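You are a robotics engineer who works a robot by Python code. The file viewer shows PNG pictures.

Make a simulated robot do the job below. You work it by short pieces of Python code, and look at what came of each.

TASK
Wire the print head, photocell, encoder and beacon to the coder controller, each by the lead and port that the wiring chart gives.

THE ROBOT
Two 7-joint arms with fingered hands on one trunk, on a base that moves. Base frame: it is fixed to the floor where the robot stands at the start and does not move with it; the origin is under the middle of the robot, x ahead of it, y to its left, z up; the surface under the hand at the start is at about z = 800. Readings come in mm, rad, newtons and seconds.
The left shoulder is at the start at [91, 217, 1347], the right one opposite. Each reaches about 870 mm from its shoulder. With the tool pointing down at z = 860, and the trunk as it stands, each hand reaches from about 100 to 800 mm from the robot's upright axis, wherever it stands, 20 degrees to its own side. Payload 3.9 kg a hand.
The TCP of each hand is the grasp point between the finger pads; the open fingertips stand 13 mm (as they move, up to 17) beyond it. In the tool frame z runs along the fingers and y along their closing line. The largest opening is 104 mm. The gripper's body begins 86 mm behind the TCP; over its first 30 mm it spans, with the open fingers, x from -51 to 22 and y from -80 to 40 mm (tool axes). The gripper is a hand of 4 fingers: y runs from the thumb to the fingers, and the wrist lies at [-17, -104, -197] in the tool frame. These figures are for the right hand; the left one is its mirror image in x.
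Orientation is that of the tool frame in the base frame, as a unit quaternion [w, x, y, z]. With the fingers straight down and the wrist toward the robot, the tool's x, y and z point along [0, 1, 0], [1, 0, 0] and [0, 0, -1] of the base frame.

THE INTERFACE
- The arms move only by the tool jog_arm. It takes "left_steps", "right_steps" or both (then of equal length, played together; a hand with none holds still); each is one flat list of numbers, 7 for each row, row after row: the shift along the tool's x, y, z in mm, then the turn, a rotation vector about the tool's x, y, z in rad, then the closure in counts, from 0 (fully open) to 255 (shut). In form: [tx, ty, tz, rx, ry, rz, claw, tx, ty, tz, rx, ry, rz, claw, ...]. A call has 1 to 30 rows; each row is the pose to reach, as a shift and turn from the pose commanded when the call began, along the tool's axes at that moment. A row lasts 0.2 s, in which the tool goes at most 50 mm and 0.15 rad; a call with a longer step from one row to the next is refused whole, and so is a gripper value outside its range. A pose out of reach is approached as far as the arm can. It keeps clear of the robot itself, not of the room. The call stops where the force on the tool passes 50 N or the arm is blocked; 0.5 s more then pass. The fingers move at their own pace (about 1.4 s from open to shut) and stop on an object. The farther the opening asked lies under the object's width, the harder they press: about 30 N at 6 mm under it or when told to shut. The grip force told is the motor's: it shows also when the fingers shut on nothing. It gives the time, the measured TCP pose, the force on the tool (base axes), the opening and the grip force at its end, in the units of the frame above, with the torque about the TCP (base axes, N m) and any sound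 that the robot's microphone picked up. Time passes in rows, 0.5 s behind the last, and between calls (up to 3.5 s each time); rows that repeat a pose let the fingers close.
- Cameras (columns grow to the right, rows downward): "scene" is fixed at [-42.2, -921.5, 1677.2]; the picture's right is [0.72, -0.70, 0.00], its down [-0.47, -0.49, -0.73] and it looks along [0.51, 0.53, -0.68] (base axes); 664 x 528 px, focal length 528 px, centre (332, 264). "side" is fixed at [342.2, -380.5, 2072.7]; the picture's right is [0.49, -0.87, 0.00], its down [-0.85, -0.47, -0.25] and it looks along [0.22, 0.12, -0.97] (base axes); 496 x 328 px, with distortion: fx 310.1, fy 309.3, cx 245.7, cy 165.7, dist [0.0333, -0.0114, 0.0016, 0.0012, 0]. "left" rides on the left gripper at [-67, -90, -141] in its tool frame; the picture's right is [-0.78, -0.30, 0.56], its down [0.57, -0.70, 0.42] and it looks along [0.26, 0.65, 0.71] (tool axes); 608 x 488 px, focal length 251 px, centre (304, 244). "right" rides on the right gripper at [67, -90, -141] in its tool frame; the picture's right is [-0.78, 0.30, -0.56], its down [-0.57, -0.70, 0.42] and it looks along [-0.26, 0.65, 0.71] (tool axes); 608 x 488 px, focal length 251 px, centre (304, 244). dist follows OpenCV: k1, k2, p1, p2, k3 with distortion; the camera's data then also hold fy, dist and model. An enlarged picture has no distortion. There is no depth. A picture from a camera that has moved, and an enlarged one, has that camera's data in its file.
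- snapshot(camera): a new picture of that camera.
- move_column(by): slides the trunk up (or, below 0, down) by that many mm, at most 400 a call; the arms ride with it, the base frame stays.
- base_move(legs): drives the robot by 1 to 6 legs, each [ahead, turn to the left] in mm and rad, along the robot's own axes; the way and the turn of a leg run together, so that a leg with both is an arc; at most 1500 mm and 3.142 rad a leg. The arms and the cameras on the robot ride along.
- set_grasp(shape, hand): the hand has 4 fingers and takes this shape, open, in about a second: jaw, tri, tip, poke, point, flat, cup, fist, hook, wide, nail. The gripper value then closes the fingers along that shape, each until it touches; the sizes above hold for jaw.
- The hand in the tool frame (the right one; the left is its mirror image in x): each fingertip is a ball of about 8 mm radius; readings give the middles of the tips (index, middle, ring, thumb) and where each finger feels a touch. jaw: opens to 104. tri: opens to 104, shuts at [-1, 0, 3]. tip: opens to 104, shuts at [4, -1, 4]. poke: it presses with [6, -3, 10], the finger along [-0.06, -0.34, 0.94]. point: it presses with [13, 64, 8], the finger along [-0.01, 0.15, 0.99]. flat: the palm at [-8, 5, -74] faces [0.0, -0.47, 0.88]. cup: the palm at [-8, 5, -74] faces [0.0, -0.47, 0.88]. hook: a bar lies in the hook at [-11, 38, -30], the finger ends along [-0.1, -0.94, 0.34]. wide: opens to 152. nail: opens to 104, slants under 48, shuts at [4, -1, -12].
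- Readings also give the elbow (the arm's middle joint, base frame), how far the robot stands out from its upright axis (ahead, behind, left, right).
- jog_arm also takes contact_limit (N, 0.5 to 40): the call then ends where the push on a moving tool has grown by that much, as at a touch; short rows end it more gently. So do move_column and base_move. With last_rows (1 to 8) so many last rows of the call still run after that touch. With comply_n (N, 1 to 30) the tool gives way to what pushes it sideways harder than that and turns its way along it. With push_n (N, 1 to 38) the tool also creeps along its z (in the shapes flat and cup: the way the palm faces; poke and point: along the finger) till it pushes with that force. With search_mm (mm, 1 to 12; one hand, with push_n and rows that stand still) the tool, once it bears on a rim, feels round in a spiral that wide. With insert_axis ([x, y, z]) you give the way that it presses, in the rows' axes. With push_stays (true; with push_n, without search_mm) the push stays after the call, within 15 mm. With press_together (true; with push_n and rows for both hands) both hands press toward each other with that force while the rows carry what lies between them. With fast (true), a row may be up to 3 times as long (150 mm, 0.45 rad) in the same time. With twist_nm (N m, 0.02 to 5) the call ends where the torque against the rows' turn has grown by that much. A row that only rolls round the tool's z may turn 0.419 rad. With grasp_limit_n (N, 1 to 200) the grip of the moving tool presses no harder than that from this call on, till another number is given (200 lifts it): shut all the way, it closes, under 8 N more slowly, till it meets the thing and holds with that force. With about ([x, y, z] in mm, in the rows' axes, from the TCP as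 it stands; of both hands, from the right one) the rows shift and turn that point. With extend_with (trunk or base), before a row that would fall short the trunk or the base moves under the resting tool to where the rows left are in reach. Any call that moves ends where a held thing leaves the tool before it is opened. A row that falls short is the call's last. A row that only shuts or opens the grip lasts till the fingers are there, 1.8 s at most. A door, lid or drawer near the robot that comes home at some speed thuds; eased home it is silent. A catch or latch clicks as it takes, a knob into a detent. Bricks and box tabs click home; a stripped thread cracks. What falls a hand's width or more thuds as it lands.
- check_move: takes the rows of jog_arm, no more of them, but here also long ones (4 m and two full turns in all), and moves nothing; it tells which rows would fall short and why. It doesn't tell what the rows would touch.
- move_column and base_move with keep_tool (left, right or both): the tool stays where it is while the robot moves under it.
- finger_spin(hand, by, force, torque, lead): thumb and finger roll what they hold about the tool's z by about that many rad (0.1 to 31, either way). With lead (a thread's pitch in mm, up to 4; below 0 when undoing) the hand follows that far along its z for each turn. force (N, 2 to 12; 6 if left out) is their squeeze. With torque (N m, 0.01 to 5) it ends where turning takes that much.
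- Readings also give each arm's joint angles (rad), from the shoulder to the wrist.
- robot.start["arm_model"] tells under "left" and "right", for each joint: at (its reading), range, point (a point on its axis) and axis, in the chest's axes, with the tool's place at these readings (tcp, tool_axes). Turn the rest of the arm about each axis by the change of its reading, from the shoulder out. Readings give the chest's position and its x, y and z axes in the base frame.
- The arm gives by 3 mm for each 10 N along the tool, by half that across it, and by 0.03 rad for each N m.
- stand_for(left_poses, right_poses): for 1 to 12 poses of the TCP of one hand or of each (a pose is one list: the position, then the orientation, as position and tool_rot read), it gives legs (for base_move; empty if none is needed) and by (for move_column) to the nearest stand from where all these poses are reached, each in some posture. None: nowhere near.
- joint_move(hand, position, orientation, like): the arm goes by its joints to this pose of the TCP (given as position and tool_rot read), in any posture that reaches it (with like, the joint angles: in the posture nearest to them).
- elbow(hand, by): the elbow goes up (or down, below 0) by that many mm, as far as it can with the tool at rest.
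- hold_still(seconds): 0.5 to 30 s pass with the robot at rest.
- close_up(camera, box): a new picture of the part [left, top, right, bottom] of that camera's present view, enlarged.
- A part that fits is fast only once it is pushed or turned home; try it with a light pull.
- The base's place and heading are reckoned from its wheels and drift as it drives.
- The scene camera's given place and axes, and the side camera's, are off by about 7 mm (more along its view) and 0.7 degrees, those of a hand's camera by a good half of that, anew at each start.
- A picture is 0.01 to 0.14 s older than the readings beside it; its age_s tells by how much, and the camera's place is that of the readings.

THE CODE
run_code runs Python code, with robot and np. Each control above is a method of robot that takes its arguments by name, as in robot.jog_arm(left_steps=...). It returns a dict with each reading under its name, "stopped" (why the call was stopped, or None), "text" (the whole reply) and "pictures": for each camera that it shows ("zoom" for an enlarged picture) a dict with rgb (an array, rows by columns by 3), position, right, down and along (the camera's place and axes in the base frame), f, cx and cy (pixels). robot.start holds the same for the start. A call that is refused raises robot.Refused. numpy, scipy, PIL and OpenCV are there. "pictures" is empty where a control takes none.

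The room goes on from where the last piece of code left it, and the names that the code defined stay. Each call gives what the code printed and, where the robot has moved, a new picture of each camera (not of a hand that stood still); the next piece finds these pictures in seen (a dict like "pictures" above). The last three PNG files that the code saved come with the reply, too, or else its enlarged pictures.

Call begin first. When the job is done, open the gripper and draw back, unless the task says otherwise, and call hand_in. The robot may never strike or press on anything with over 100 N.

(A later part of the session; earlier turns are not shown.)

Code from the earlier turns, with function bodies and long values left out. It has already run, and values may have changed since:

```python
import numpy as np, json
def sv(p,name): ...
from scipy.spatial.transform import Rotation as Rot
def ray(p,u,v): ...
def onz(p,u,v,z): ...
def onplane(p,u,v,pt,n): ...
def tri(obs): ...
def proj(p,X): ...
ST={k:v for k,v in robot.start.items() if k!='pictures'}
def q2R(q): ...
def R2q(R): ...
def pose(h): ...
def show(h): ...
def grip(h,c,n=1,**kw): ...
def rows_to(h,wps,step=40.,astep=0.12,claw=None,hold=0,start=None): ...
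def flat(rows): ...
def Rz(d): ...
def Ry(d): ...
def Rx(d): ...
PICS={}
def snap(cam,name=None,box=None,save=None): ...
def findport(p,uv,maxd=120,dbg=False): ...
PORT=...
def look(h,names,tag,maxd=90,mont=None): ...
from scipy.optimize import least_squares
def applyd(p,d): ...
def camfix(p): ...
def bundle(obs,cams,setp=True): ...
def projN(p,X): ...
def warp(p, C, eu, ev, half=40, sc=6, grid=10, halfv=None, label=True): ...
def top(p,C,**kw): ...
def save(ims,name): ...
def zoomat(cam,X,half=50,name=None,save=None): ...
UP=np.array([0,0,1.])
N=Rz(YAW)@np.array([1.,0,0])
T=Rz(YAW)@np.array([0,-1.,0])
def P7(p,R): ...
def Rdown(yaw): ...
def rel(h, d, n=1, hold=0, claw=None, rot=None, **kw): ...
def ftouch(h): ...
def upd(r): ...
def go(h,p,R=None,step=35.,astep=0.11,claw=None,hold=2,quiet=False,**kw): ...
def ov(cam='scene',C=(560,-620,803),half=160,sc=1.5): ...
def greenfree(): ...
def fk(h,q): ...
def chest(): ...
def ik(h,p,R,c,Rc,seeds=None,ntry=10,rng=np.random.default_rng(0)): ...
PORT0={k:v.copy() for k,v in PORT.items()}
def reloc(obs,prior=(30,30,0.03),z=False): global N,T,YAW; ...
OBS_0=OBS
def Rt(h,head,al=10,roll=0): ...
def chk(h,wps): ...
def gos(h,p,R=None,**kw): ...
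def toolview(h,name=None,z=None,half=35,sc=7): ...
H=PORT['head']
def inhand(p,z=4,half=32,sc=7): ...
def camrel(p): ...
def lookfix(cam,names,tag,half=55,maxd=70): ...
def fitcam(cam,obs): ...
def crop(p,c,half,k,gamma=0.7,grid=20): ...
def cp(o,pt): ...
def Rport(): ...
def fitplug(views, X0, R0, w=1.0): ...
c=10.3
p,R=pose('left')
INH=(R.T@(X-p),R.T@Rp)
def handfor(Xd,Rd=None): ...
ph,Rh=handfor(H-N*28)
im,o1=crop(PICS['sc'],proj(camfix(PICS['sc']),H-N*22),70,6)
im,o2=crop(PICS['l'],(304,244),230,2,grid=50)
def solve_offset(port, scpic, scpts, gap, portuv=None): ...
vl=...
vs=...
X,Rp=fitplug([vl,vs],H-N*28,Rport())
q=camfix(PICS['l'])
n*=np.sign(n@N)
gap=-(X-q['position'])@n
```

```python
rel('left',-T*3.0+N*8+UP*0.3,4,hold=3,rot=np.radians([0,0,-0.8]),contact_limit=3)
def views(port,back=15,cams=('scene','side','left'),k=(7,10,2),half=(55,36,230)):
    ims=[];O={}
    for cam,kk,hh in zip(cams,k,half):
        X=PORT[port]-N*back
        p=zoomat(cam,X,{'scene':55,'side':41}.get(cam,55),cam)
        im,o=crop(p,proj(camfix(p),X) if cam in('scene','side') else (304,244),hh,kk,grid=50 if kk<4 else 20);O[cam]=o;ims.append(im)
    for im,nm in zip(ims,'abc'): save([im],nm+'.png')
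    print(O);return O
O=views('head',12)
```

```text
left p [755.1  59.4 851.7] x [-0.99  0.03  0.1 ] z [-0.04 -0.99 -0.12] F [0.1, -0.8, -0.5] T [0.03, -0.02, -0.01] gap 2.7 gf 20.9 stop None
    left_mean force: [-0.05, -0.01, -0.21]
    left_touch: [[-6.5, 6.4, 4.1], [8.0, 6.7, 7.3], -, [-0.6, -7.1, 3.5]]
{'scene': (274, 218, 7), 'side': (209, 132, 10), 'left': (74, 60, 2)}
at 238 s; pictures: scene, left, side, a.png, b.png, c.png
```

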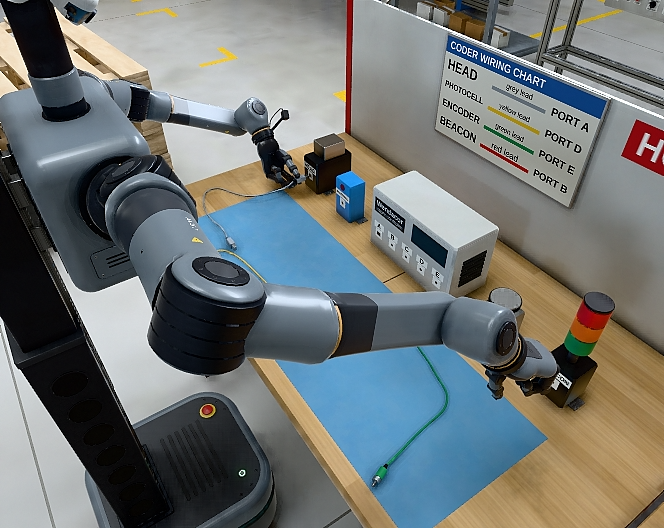

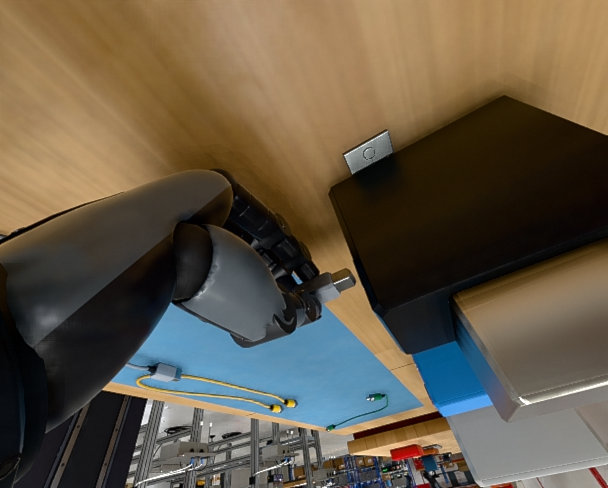

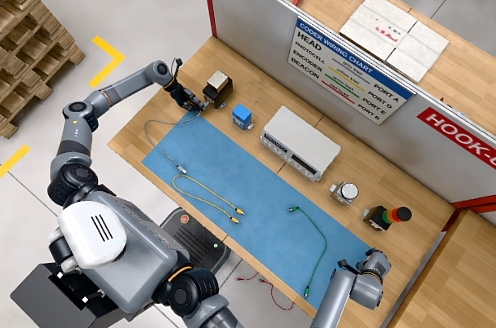

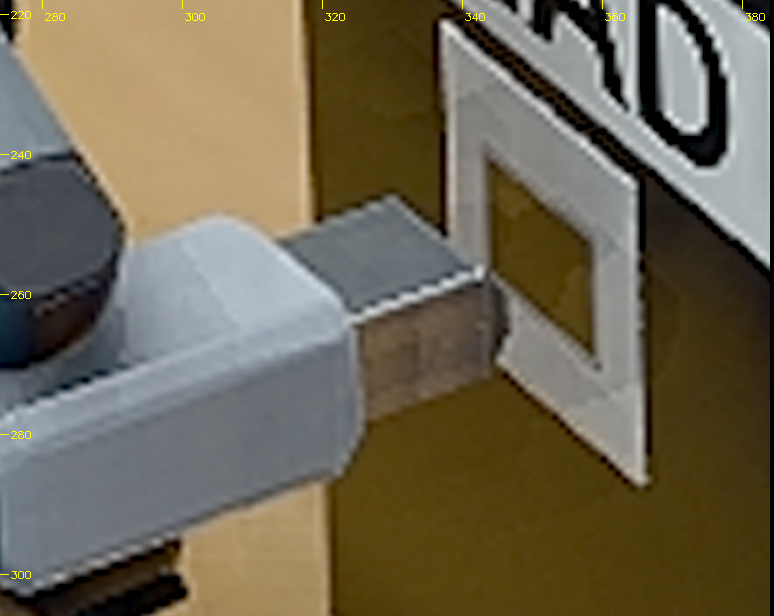

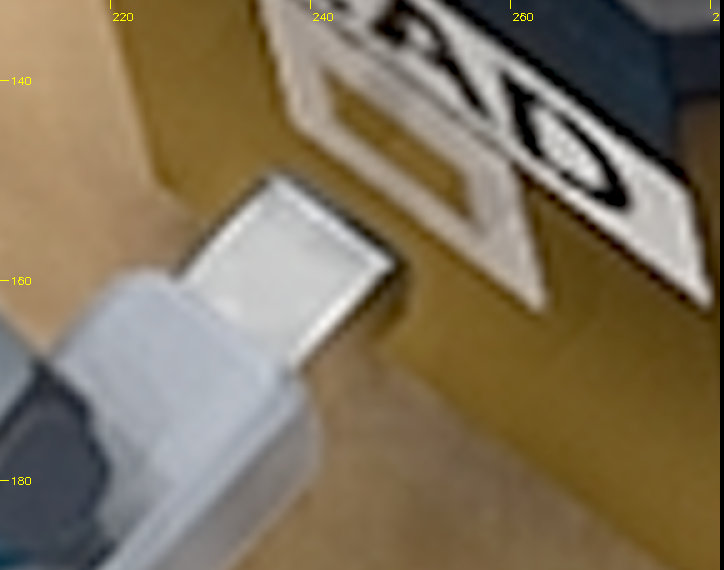

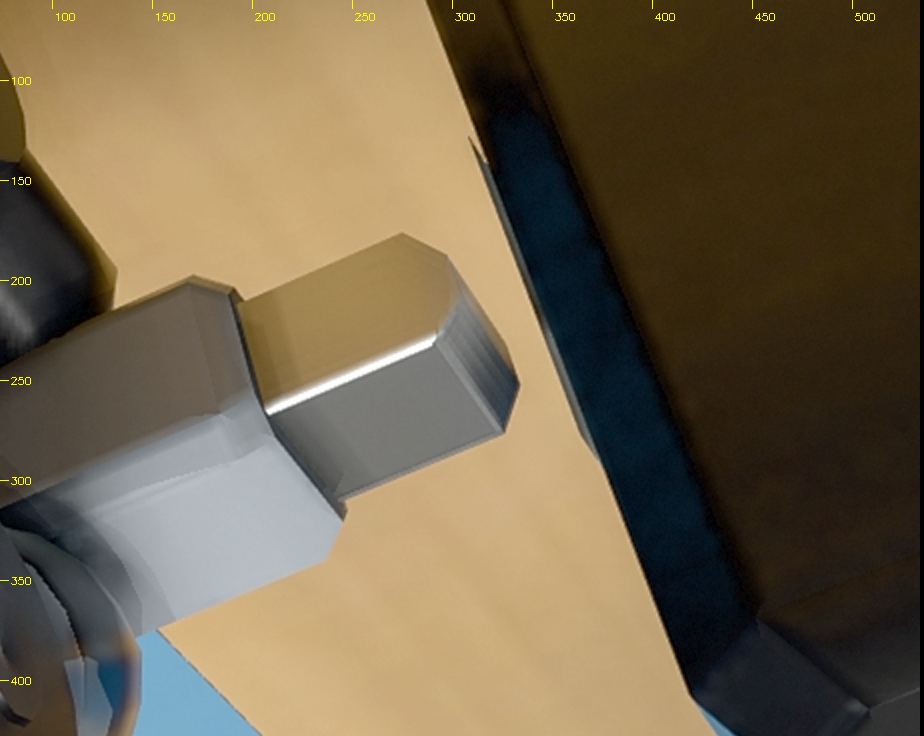

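```python
def joint(port,vw,g0=18):
    # vw: list of (pic, [(port-frame pt, uv)], [(plug-frame pt, uv)], sigma_mm)
    Pp=PORT[port];Rp_=Rport()
    def res(x):
        r=[]
        for p,refs,pts,sg in vw:
            q=camfix(p);sc=np.linalg.norm(Pp-q['position'])/q['f']
            d=np.mean([u-proj(q,Pp+Rp_@np.array(m)) for m,u in refs],0)
            for m,u in pts: r+=list((proj(q,Pp+Rp_@(x+np.array(m)))+d-u)*sc/sg)
        return np.array(r)
    s=least_squares(res,[-g0,0,0]);print('ahead,left,up',s.x,'res',s.fun.round(1));return s.x
o=O['scene'];v1=(PICS['scene'],[((0,0,0),cp(o,(543,260)))],[((c,6,4),cp(o,(393,196))),((c,-6,4),cp(o,(485,268))),((c,-6,-4),cp(o,(492,372))),((0,-6,4),cp(o,(352,323)))],0.3)
o=O['side'];v2=(PICS['side'],[((0,0,0),cp(o,(400,145))),((0,12,-12),cp(o,(292,128))),((0,-12,-12),cp(o,(545,312)))],[((c,6,4),cp(o,(279,175))),((c,-6,4),cp(o,(396,264))),((0,-6,4),cp(o,(291,372))),((0,6,4),cp(o,(180,277)))],0.4)
o=O['left'];v3=(PICS['left'],[((0,12,-12),cp(o,(469,137))),((0,12,12),cp(o,(582,433)))],[((c,6,-4),cp(o,(403,233))),((c,6,4),cp(o,(435,341))),((c,-6,4),cp(o,(504,432))),((0,6,4),cp(o,(267,412))),((0,6,-4),cp(o,(243,302))),((0,-6,4),cp(o,(339,501)))],0.25)
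joint('head',[v1,v2]);joint('head',[v1,v3]);joint('head',[v2,v3]);x=joint('head',[v1,v2,v3])
```

```text
ahead,left,up [-20.17  -3.19   3.55] res [-0.2 -1.1  0.6  1.  -0.1  0.5  1.  -0.5 -2.  -0.4 -0.1  1.1  1.8  0.2 -1.2 -0.3]
ahead,left,up [-15.76   5.48  -2.97] res [-2.2 -0.2 -1.6  1.8 -2.2  1.1 -1.   0.2 -0.6 -0.6  1.4 -1.6  1.   1.7  2.  -1.  -0.4  0.2  2.6  1.5]
ahead,left,up [-16.8    0.83  -6.56] res [-1.1 -0.9  0.6  0.6  2.7 -0.5 -0.2 -0.9 -2.1  0.6 -0.5 -1.2 -1.4  1.1  1.6 -1.3 -0.5  0.8  1.5  0.4]
ahead,left,up [-16.32   3.38  -4.  ] res [ 0.1  6.5  0.7  8.6  0.1  7.9  1.3  7.  -6.  -8.5 -4.3 -7.1 -2.2 -8.1 -5.1 -8.5 -0.9  1.9  0.9  0.7  0.3  3.5  2.1  1.  -0.2  2.4  2.4  3. ]
at 238 s; pictures: none, as the robot has not moved
```

```python
oh=[o for o in OBS_0 if o['n']=='head' and o['tag']==8][0]
Xh=onplane(camfix(oh['p']),*oh['uv'],PORT0['head'],N)
save([warp(oh['p'],Xh+UP*10,T,UP,half=40,halfv=30,sc=10,grid=5)],'a.png')
o=O['left'];v3=(PICS['left'],[((0,31.5,14.5),cp(o,(469,137))),((0,31.5,34),cp(o,(582,433)))],v3[2],0.25)
joint('head',[v1,v3]);joint('head',[v2,v3]);x=joint('head',[v1,v2,v3])
```

```text
ahead,left,up [-19.17  -2.66   3.19] res [ 1.8 -2.   2.5  0.2  1.9 -0.4  3.  -1.4 -3.  -0.2 -0.9  0.1 -1.8  0.9  0.1 -0.3 -2.5 -0.3  0.1 -0.1]
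ahead,left,up [-19.13  -3.16   2.95] res [-0.1 -1.7  1.8 -0.1  3.7 -1.   0.7 -1.6 -2.5 -0.  -0.4  0.2 -1.4  0.9  0.7 -0.2 -1.8 -0.1  0.7 -0.1]
ahead,left,up [-19.3   -2.85   3.09] res [ 1.8 -1.2  2.5  0.9  1.9  0.3  2.9 -0.6 -1.1 -2.   0.9 -0.4  2.8 -1.4 -0.3 -1.9 -3.4  0.1 -1.3  0.3 -2.2  1.1 -0.3 -0.  -2.8  0.  -0.2  0.1]
at 238 s; pictures: a.png
```

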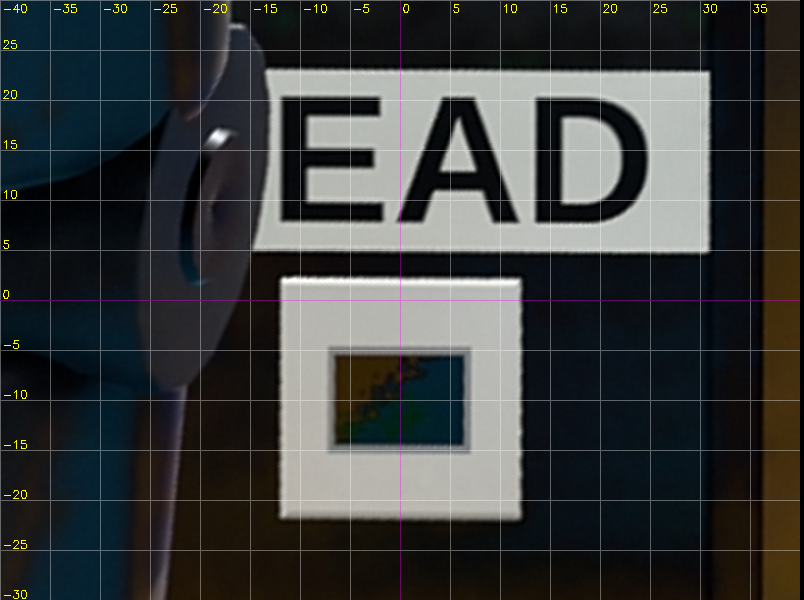

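```python
rel('left',-T*2.9-UP*3.1+N*4,4,hold=3,contact_limit=3)
O=views('head',10,cams=('scene','side'))
```

```text
left p [758.7  59.5 848.6] x [-0.99  0.03  0.1 ] z [-0.04 -0.99 -0.12] F [0.1, 0.5, 0.2] T [0.0, 0.0, 0.0] gap 2.7 gf 21.1 stop None
    left_mean force: [-0.37, -0.1, -0.14]
    left_touch: [[-7.4, 5.9, 3.4], [8.2, 6.1, 6.9], -, [0.2, -7.5, 3.1]]
{'scene': (278, 220, 7), 'side': (211, 130, 10)}
at 240 s; pictures: scene, left, side, a.png, b.png
```

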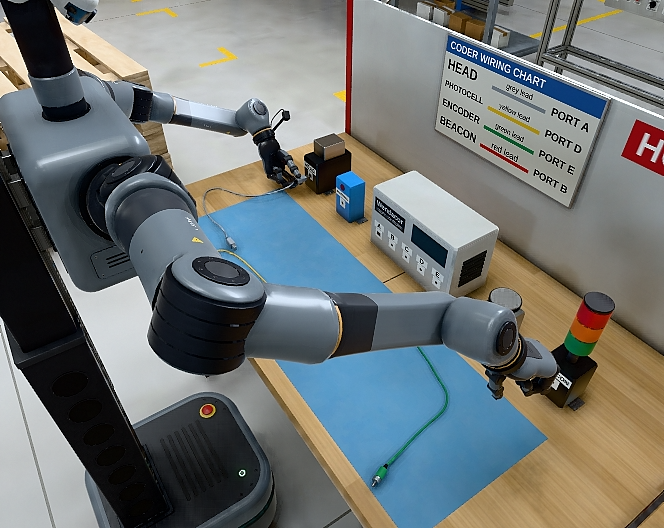

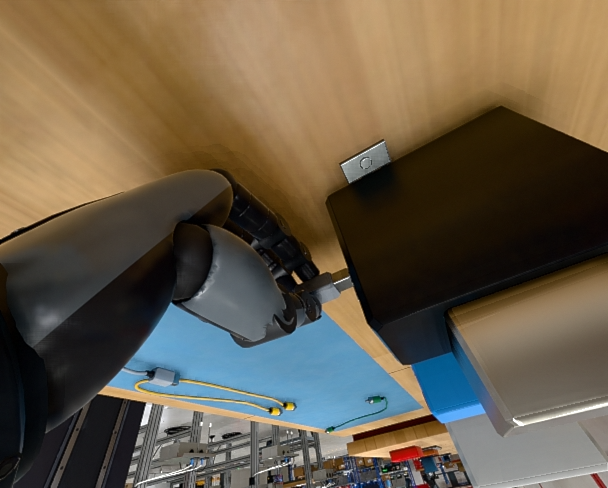

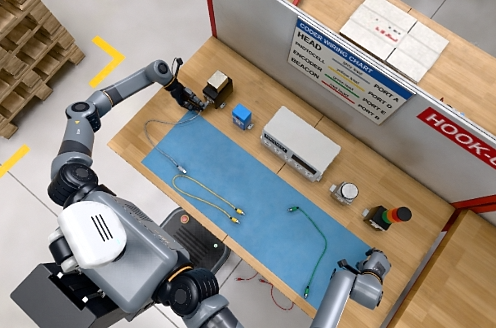

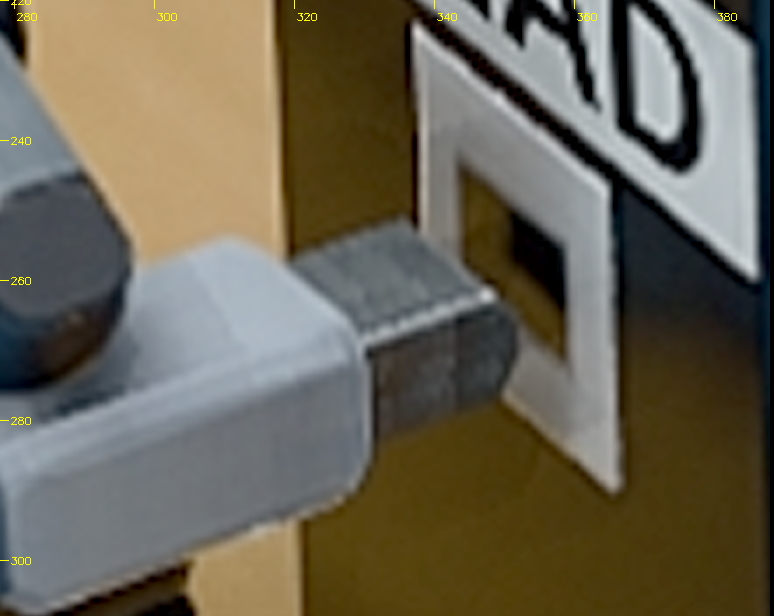

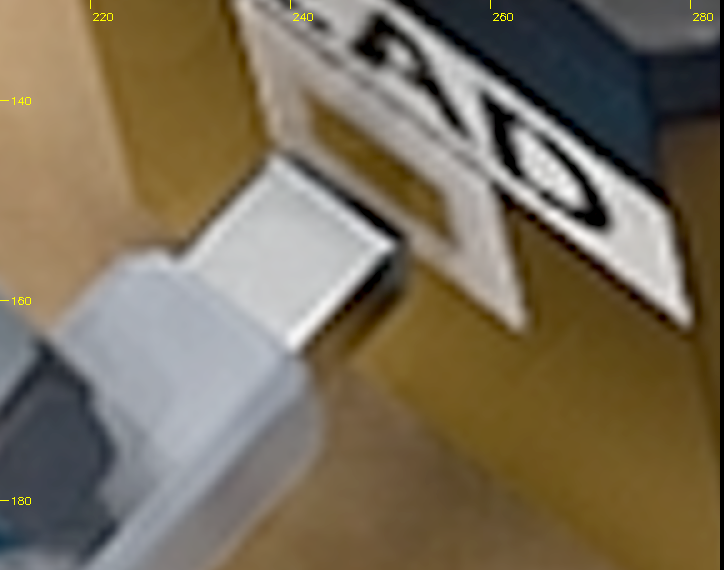

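```python
o=O['scene'];v1=(PICS['scene'],[((0,0,0),cp(o,(515,260)))],[((c,6,4),cp(o,(406,216))),((c,-6,4),cp(o,(495,290))),((c,-6,-4),cp(o,(501,393))),((0,-6,4),cp(o,(362,342)))],0.3)
o=O['side'];v2=(PICS['side'],[((0,0,0),cp(o,(380,166))),((0,-12,-12),cp(o,(525,332)))],[((c,6,4),cp(o,(279,154))),((c,-6,4),cp(o,(396,243))),((0,-6,4),cp(o,(291,351))),((0,6,4),cp(o,(181,258)))],0.4)
x=joint('head',[v1,v2])
```

```text
ahead,left,up [-15.54  -0.34  -1.27] res [-0.8 -1.1  0.6  0.7  0.2  0.4  1.  -0.1 -1.9 -0.3 -0.1  1.2  1.9  0.2 -1.2 -0.6]
at 240 s; pictures: none, as the robot has not moved
```

```python
rel('left',UP*1.3-T*0.2+N*1,2,hold=1)
p0=pose('left')[0]
r=rel('left',N*15,15,contact_limit=5)
print('advance',(pose('left')[0]-p0)@N, r['text'].split('\n')[-1])
O=views('head',10,cams=('scene','side'))
```

```text
left p [762.5  60.6 851. ] x [-0.99  0.03  0.1 ] z [-0.04 -0.99 -0.12] F [0.1, 0.7, -0.1] T [0.01, -0.03, 0.01] gap 2.7 gf 21.3 stop None
    left_touch: [[-7.5, 6.0, 3.4], [8.2, 6.2, 7.5], -, [-0.4, -6.7, 2.9]]
left p [767.9  58.2 849. ] x [-0.99  0.03  0.1 ] z [-0.04 -0.99 -0.12] F [-0.9, -0.2, -0.1] T [0.03, 0.02, -0.01] gap 1.3 gf 30.4 stop stopped in row 11 (left hand): the force on the tool changed by as much as was asked; the commanded pose now lies on the row's line, as far along as the tool got
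    left_touch: [[-7.5, 6.4, 4.5], [8.0, 6.5, 7.9], -, [1.6, -6.6, 3.1]]
advance 5.734484642624327 stopped in row 11 (left hand): the force on the tool changed by as much as was asked; the commanded pose now lies on the row's line, as far along as the tool got
{'scene': (278, 220, 7), 'side': (211, 130, 10)}
at 243 s; pictures: scene, left, side, a.png, b.png
```

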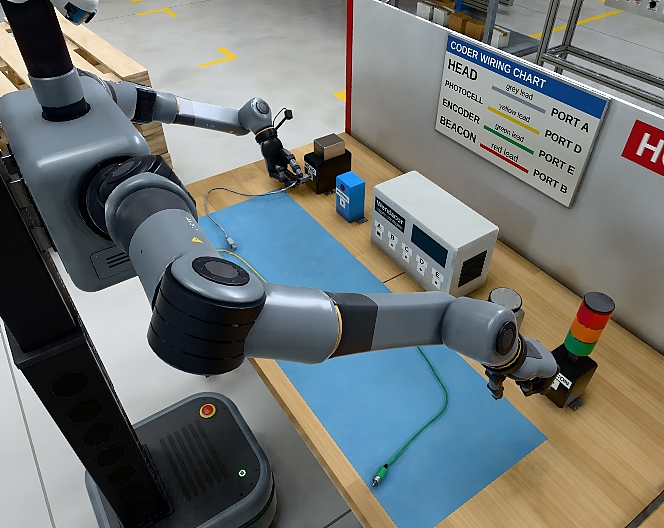

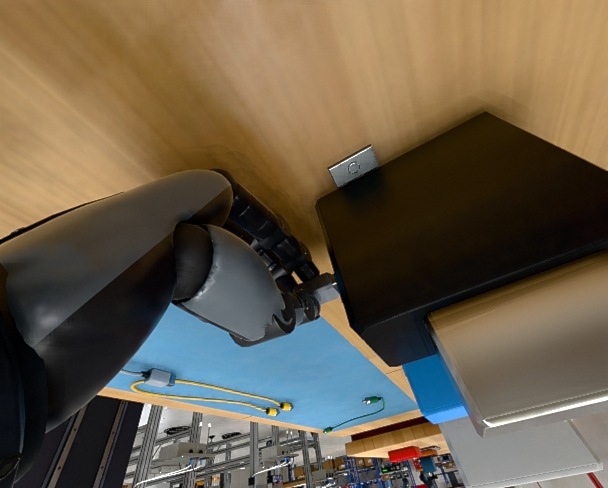

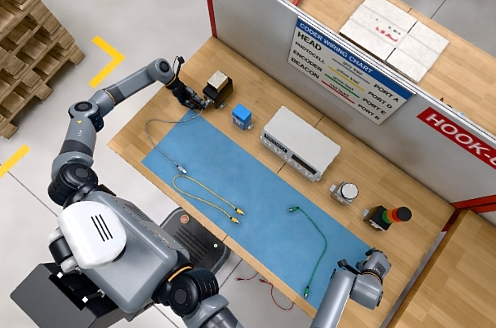

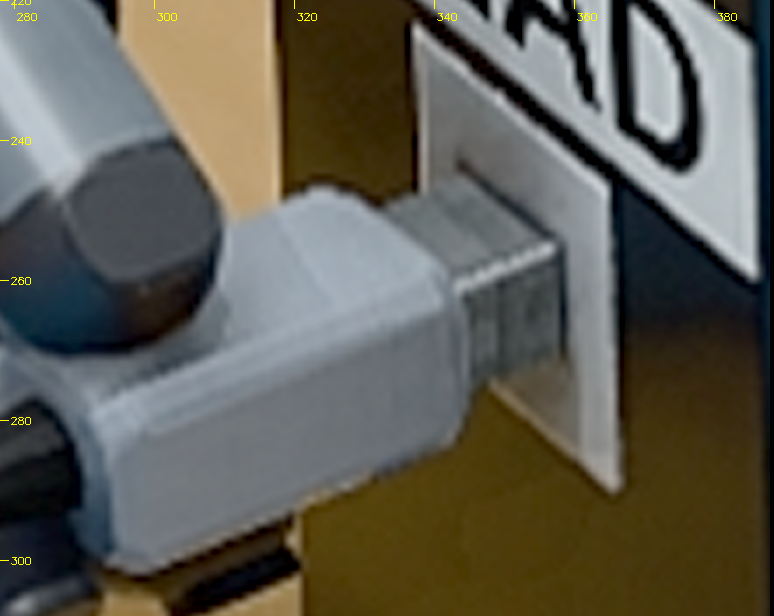

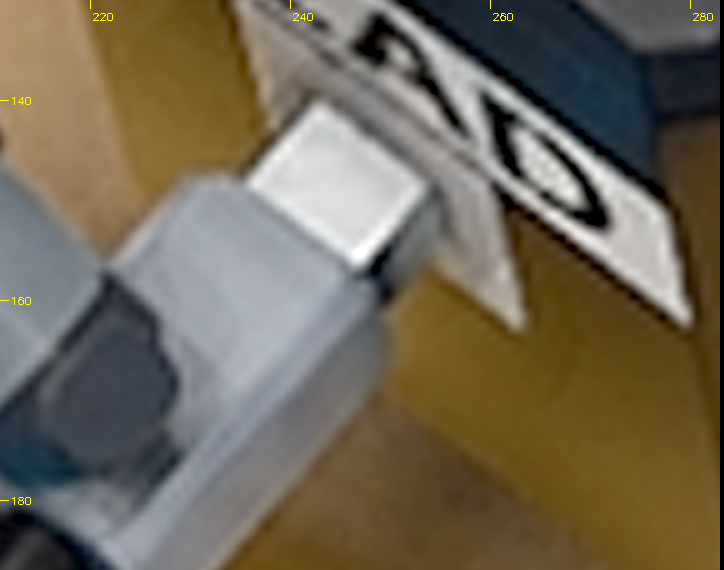

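```python
p0=pose('left')[0]
r=rel('left',N*14,14,contact_limit=14)
print('advance',(pose('left')[0]-p0)@N); print([l for l in r['text'].split('\n') if not l.startswith(('left_','right_','chest','trunk','robot','stands'))])
O=views('head',10,cams=('scene','side'))
```

```text
left p [771.3  58.4 848.8] x [-0.99  0.03  0.1 ] z [-0.04 -0.99 -0.13] F [-4.1, 1.0, 0.5] T [0.03, 0.08, -0.01] gap 0.0 gf 29.4 stop stopped in row 13 (left hand): the force on the tool changed by as much as was asked; the commanded pose now lies on the row's line, as far along as the tool got
    left_touch: [[-7.1, 5.1, 4.2], [7.8, 5.5, 8.3], -, [2.2, -7.4, 3.9]]
advance 3.3137452209798424
['time_s: 246.3', "left joints allow a turn about the tool's z of: [1.047, -0.349]", "stopped in row 13 (left hand): the force on the tool changed by as much as was asked; the commanded pose now lies on the row's line, as far along as the tool got"]
{'scene': (278, 220, 7), 'side': (211, 130, 10)}
at 246 s; pictures: scene, left, side, a.png, b.png
```

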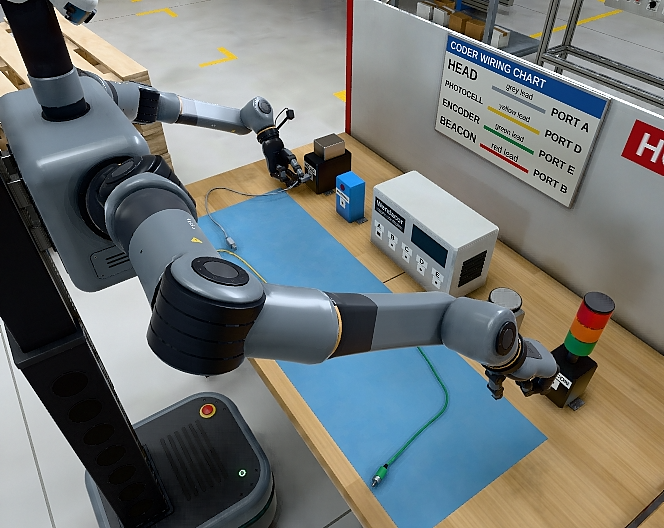

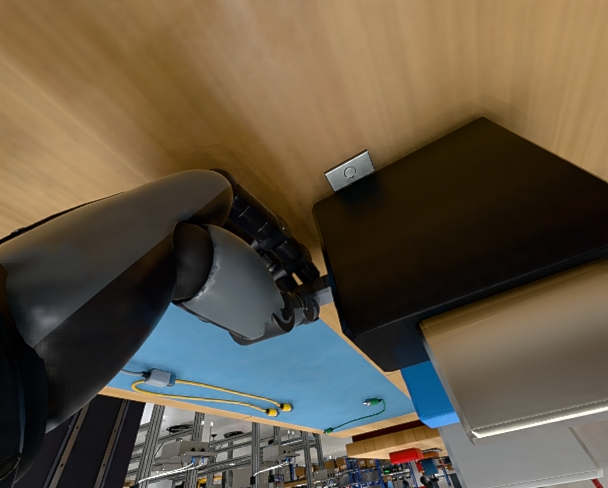

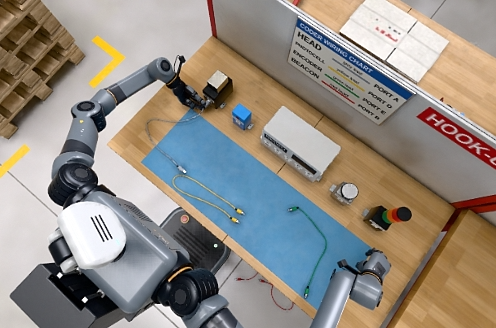

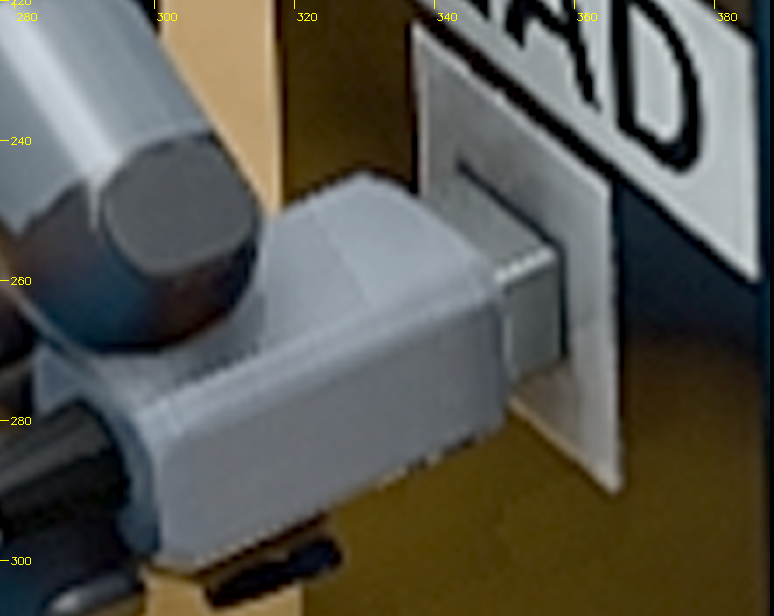

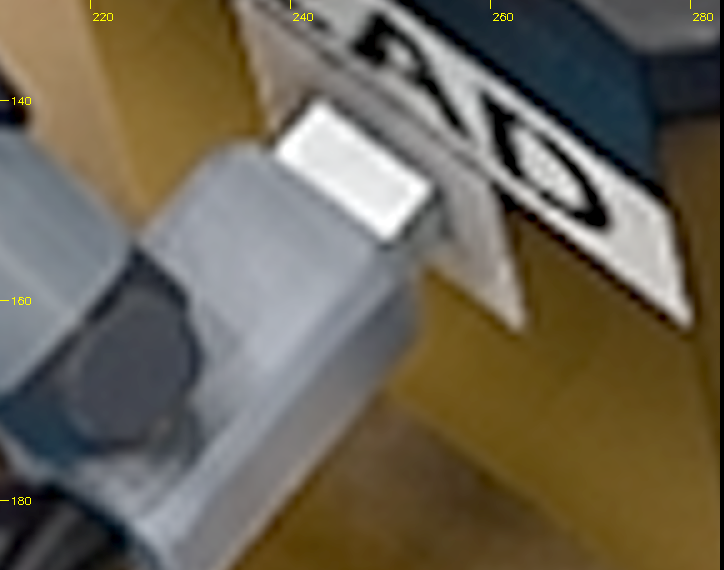

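```python
def extra(r): return [l for l in r['text'].split('\n') if not l.startswith(('left_','right_','left j','right j','chest','trunk','robot','stands'))]
p0=pose('left')[0]
r=rel('left',N*16,16,contact_limit=20)
print('advance',(pose('left')[0]-p0)@N); print(extra(r))
O=views('head',10,cams=('scene','side'))
```

```text
left p [776.7  58.8 846.3] x [-0.99  0.05  0.12] z [-0.06 -0.99 -0.13] F [-6.7, 3.0, 3.4] T [0.09, 0.07, -0.07] gap 0.0 gf 29.8 stop stopped in row 16 (left hand): the force on the tool changed by as much as was asked; the commanded pose now lies on the row's line, as far along as the tool got
    left_touch: [[-7.9, 5.0, 3.8], [9.1, 6.7, 7.8], -, [3.0, -7.5, 3.5]]
    heard: snap
advance 5.248719917887614
['time_s: 250.2', 'heard: snap', "stopped in row 16 (left hand): the force on the tool changed by as much as was asked; the commanded pose now lies on the row's line, as far along as the tool got"]
{'scene': (278, 220, 7), 'side': (211, 130, 10)}
at 250 s; pictures: scene, left, side, a.png, b.png
```

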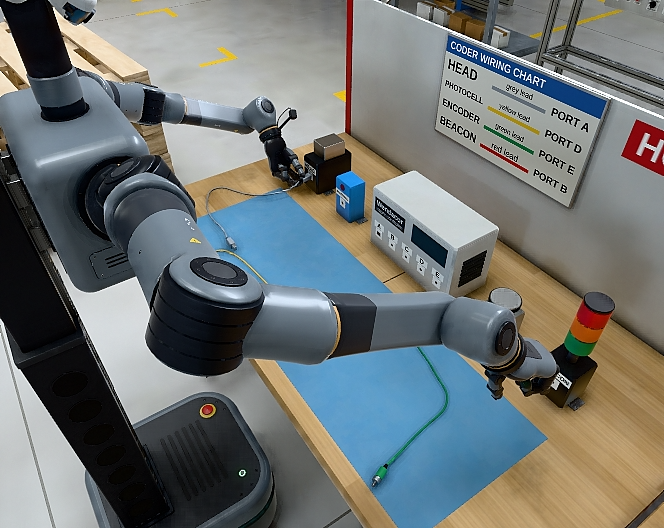

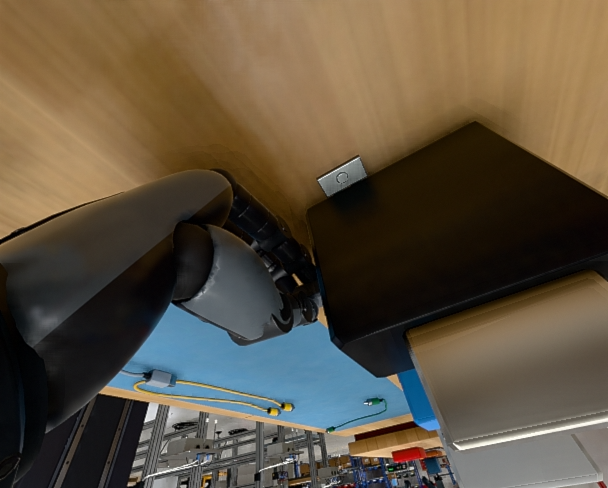

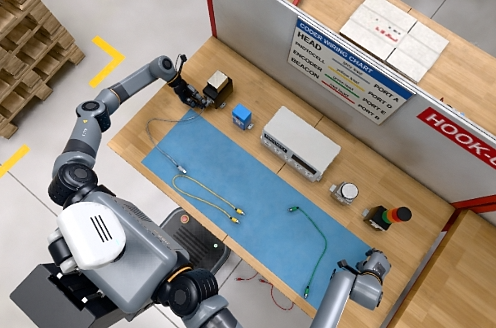

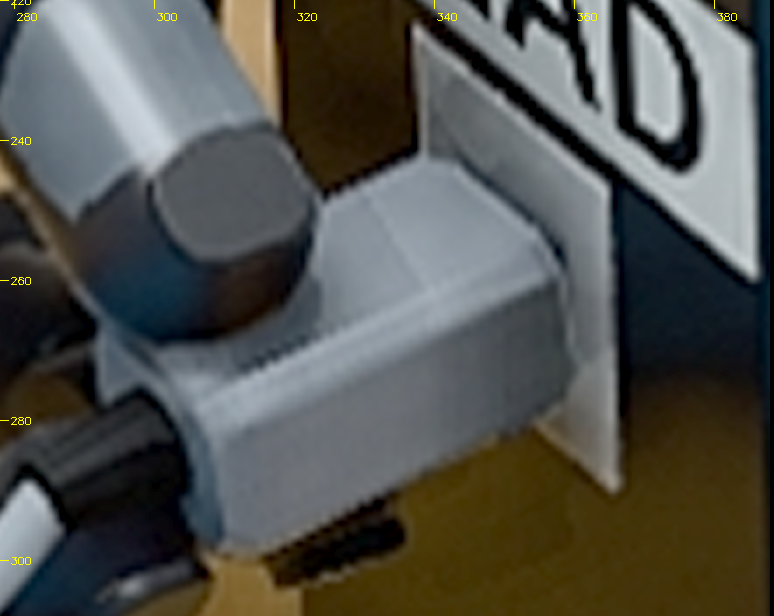

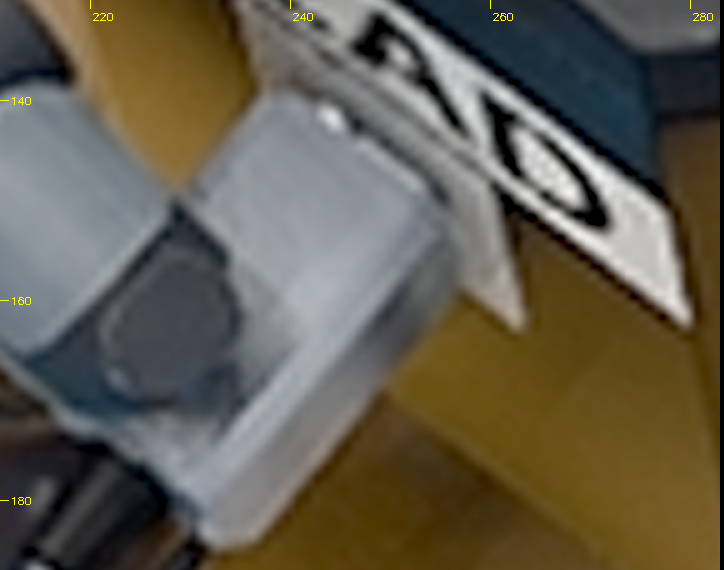

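```python
rel('left',-N*1.5+UP*1,2,hold=2)
p0=pose('left')[0]
r=rel('left',-N*4,8,contact_limit=3)
print('back',(pose('left')[0]-p0)@N,extra(r))
r=rel('left',N*5,5,contact_limit=8)
r=grip('left',192,2); show('left'); print(ftouch('left'),r['left_fingertips'])
O=views('head',10,cams=('scene','side'))
```

```text
left p [776.5  59.2 846.7] x [-0.99  0.04  0.12] z [-0.05 -0.99 -0.14] F [-4.7, -0.9, 0.8] T [0.05, 0.08, -0.06] gap 0.0 gf 29.9 stop None
    left_mean force: [-3.95, -0.59, 1.22]
    left_touch: [[-6.7, 5.4, 4.1], [9.0, 5.5, 7.2], -, [1.4, -8.4, 3.7]]
left p [777.4  57.7 847.5] x [-0.99  0.04  0.12] z [-0.05 -0.99 -0.14] F [-1.5, -0.1, 1.4] T [0.08, 0.04, -0.02] gap 0.0 gf 29.7 stop stopped in row 3 (left hand): the force on the tool changed by as much as was asked; the commanded pose now lies on the row's line, as far along as the tool got
    left_touch: [[-6.9, 4.8, 4.4], [8.6, 6.0, 9.4], -, [1.7, -7.7, 4.4]]
back 1.1465835822982646 ['time_s: 252.4', "stopped in row 3 (left hand): the force on the tool changed by as much as was asked; the commanded pose now lies on the row's line, as far along as the tool got"]
left p [777.7  57.6 847. ] x [-0.99  0.05  0.12] z [-0.07 -0.99 -0.14] F [-4.5, 2.1, 3.0] T [0.01, 0.03, -0.07] gap 0.0 gf 30.0 stop stopped in row 5 (left hand): the force on the tool changed by as much as was asked; the commanded pose now lies on the row's line, as far along as the tool got
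    left_touch: [[-7.9, 4.8, 4.0], [8.5, 6.1, 7.4], -, [2.6, -8.0, 4.2]]
left p [777.6  55.  851. ] x [-0.99  0.04  0.12] z [-0.06 -0.99 -0.14] F [-1.4, -1.7, 8.0] T [0.2, 0.15, 0.06] gap 26.8 gf 0.1 stop None
[None, [9.5, 55.8, -30.2], None, None] [[-8.6, 21.0, 4.9], [11.8, 19.8, 3.2], [30.6, -6.8, -53.3], [0.6, -21.1, 2.5]]
{'scene': (278, 220, 7), 'side': (211, 130, 10)}
at 256 s; pictures: scene, left, side, a.png, b.png
```

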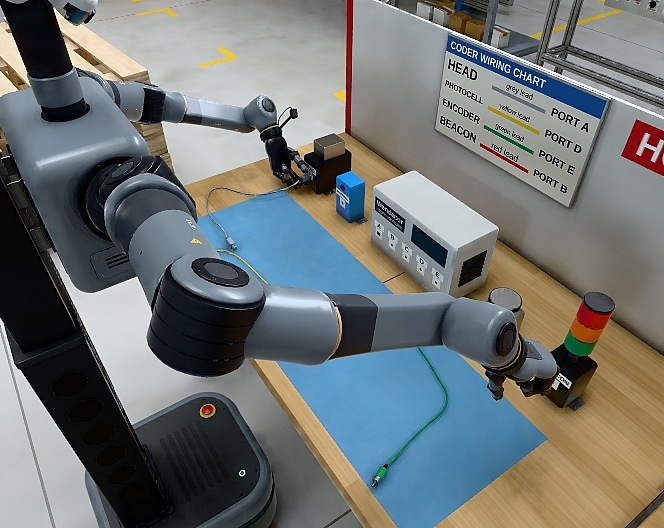

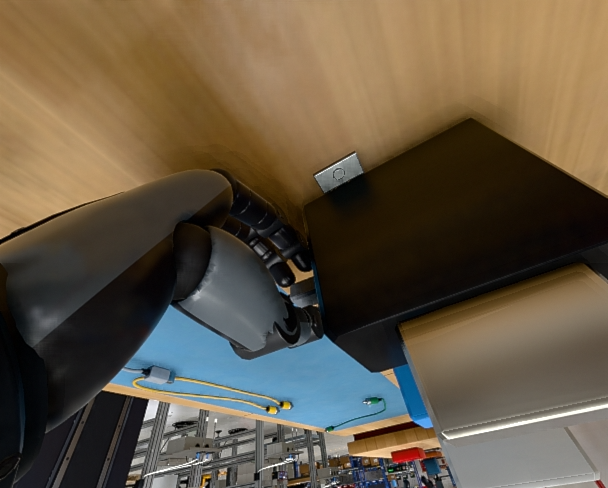

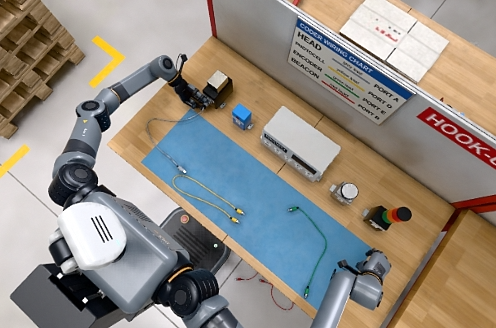

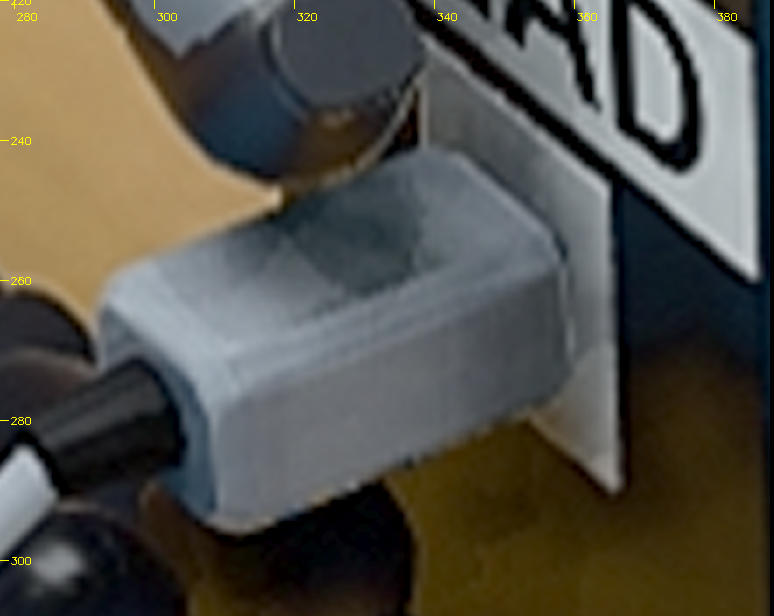

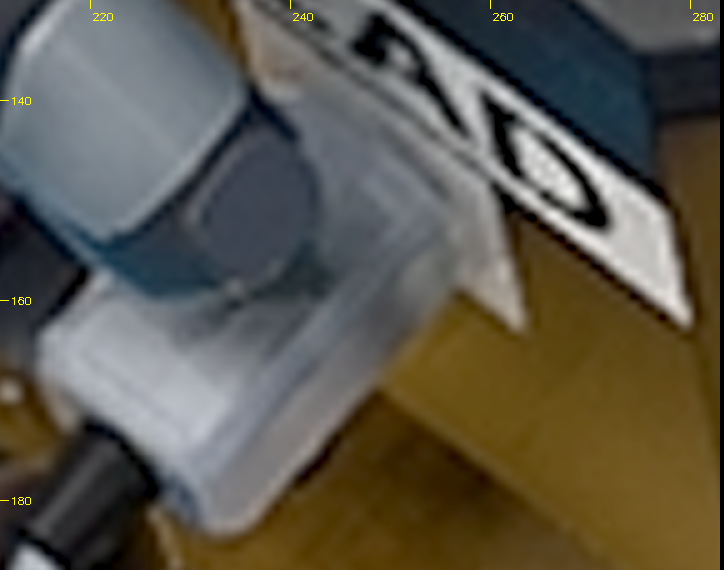

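```python
rel('left',UP*3.5-N*2,2)
rel('left',-T*38+UP*5-N*3,6,contact_limit=6)
zoomat('scene',H-N*80,70,'a','a.png');
```

```text
left p [775.6  56.6 852.4] x [-0.99  0.03  0.11] z [-0.05 -0.99 -0.13] F [0.7, 0.3, 3.6] T [0.09, 0.02, 0.01] gap 27.7 gf 0.2 stop None
    left_touch: [-, [10.2, 58.3, -31.3], -, -]
left p [779.4  96.8 855.3] x [-0.99  0.04  0.11] z [-0.05 -0.99 -0.13] F [0.0, 0.7, -0.7] T [0.02, -0.01, 0.0] gap 27.1 gf 0.0 stop None
at 259 s; pictures: scene, left, side, a.png
```

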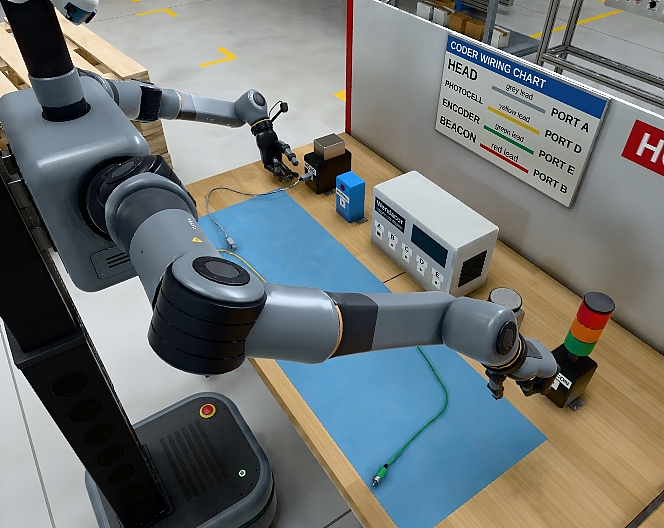

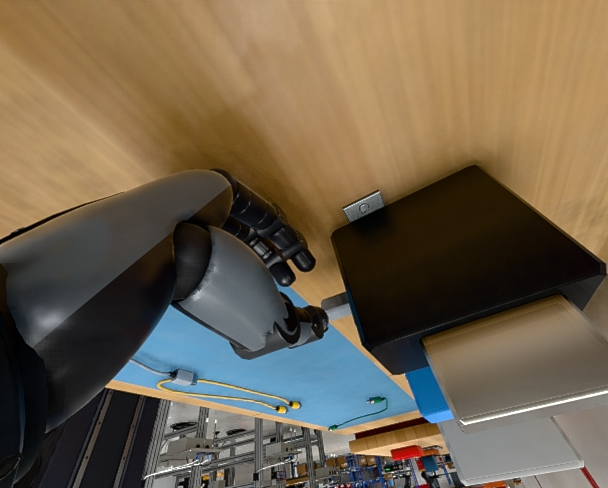

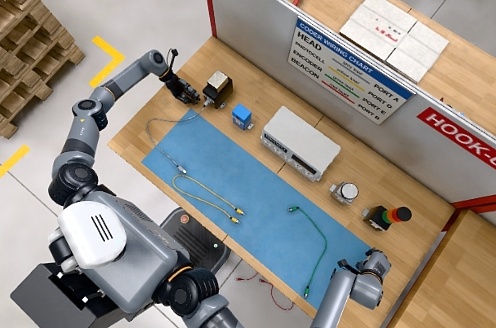

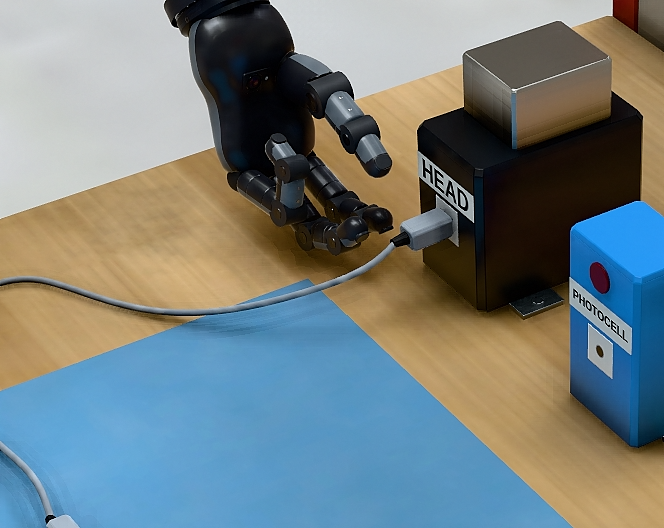

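```python
rel('left',UP*90-N*15,5)
gos('left',[640,90,960],Rt('left',-55,12,40),hold=0)
gos('left',[510,50,900],Rt('left',-100,12),hold=3)
a=zoomat('left',[487,5,812],70,'a','a.png')
save([top(a,[487,5,818.8],half=40,sc=8)],'b.png')
```

```text
left p [764.   96.6 944.9] x [-0.99  0.04  0.11] z [-0.05 -0.99 -0.13] F [0.0, 0.7, -0.2] T [0.03, 0.03, 0.03] gap 27.1 gf 0.1 stop None
left p [640.   93.5 960.6] x [-0.67  0.72 -0.16] z [-0.4  -0.53 -0.75] F [0.0, 0.1, 0.2] T [0.01, -0.01, 0.0] gap 27.1 gf 0.1 stop None
left p [511.1  49.8 899.5] x [ 0.17  0.96 -0.21] z [-0.04 -0.21 -0.98] F [0.1, 0.5, -0.8] T [0.0, 0.01, 0.02] gap 27.1 gf 0.1 stop None
at 266 s; pictures: scene, left, side, a.png, b.png
```

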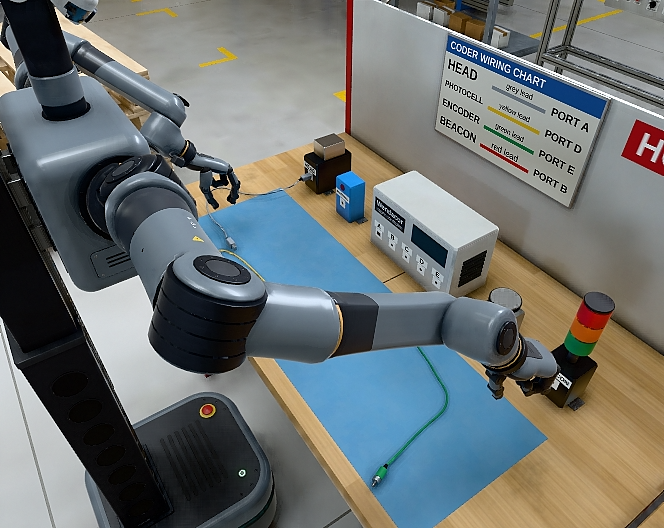

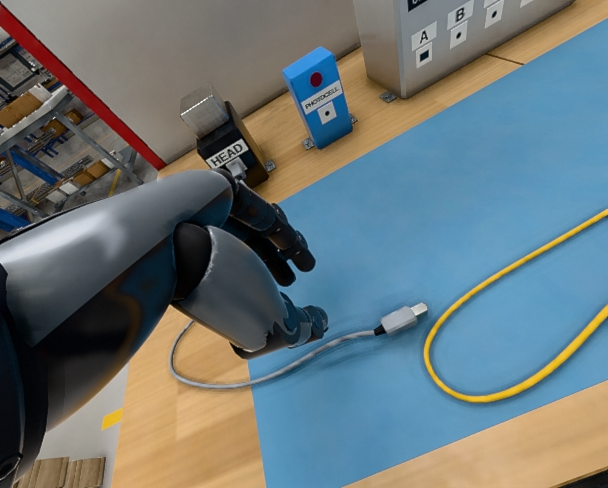

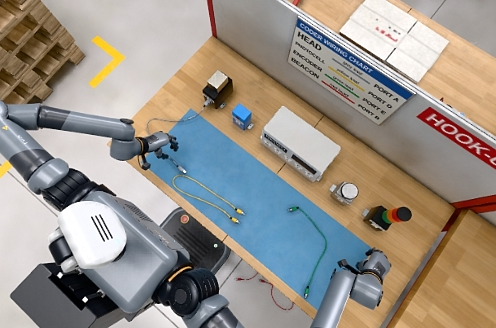

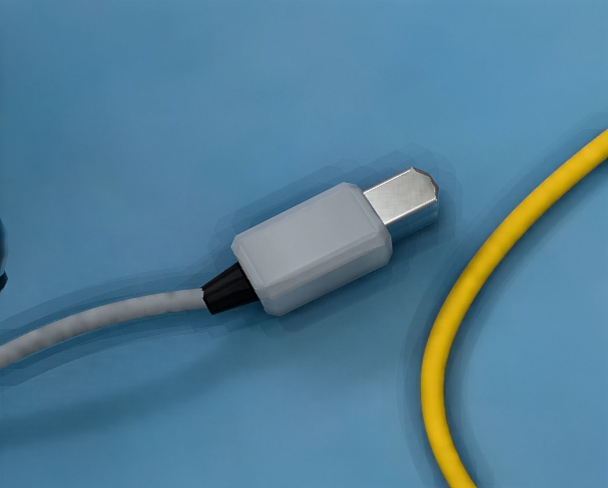

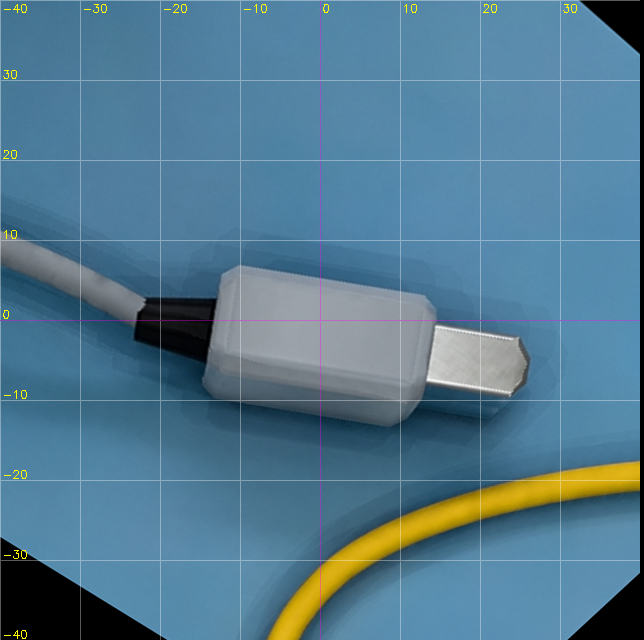

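```python
grip('left',197)
G=np.array([486.4,9.0,0]); Rg=Rt('left',-98.6,13)
gos('left',G+[0,0,842],Rg,hold=3)
a=zoomat('left',G+[0,0,815],55,'a','a.png')
p,R=pose('left')
save([top(a,[p[0],p[1],818.8],half=35,sc=7)],'b.png'); print(ST['left_fingertips'],camrel(a)[0])
```

```text
left p [485.5   9.5 842.6] x [ 0.15  0.96 -0.22] z [-0.03 -0.22 -0.97] F [-0.2, 0.2, 0.0] T [-0.03, 0.0, -0.01] gap 22.8 gf 0.0 stop None
[[-9.8, 19.0, 3.8], [10.8, 18.7, 5.0], [29.5, -7.1, -53.4], [0.3, -21.0, 3.2]] [ -66.61  -91.7  -138.33]
at 268 s; pictures: scene, left, side, a.png, b.png
```

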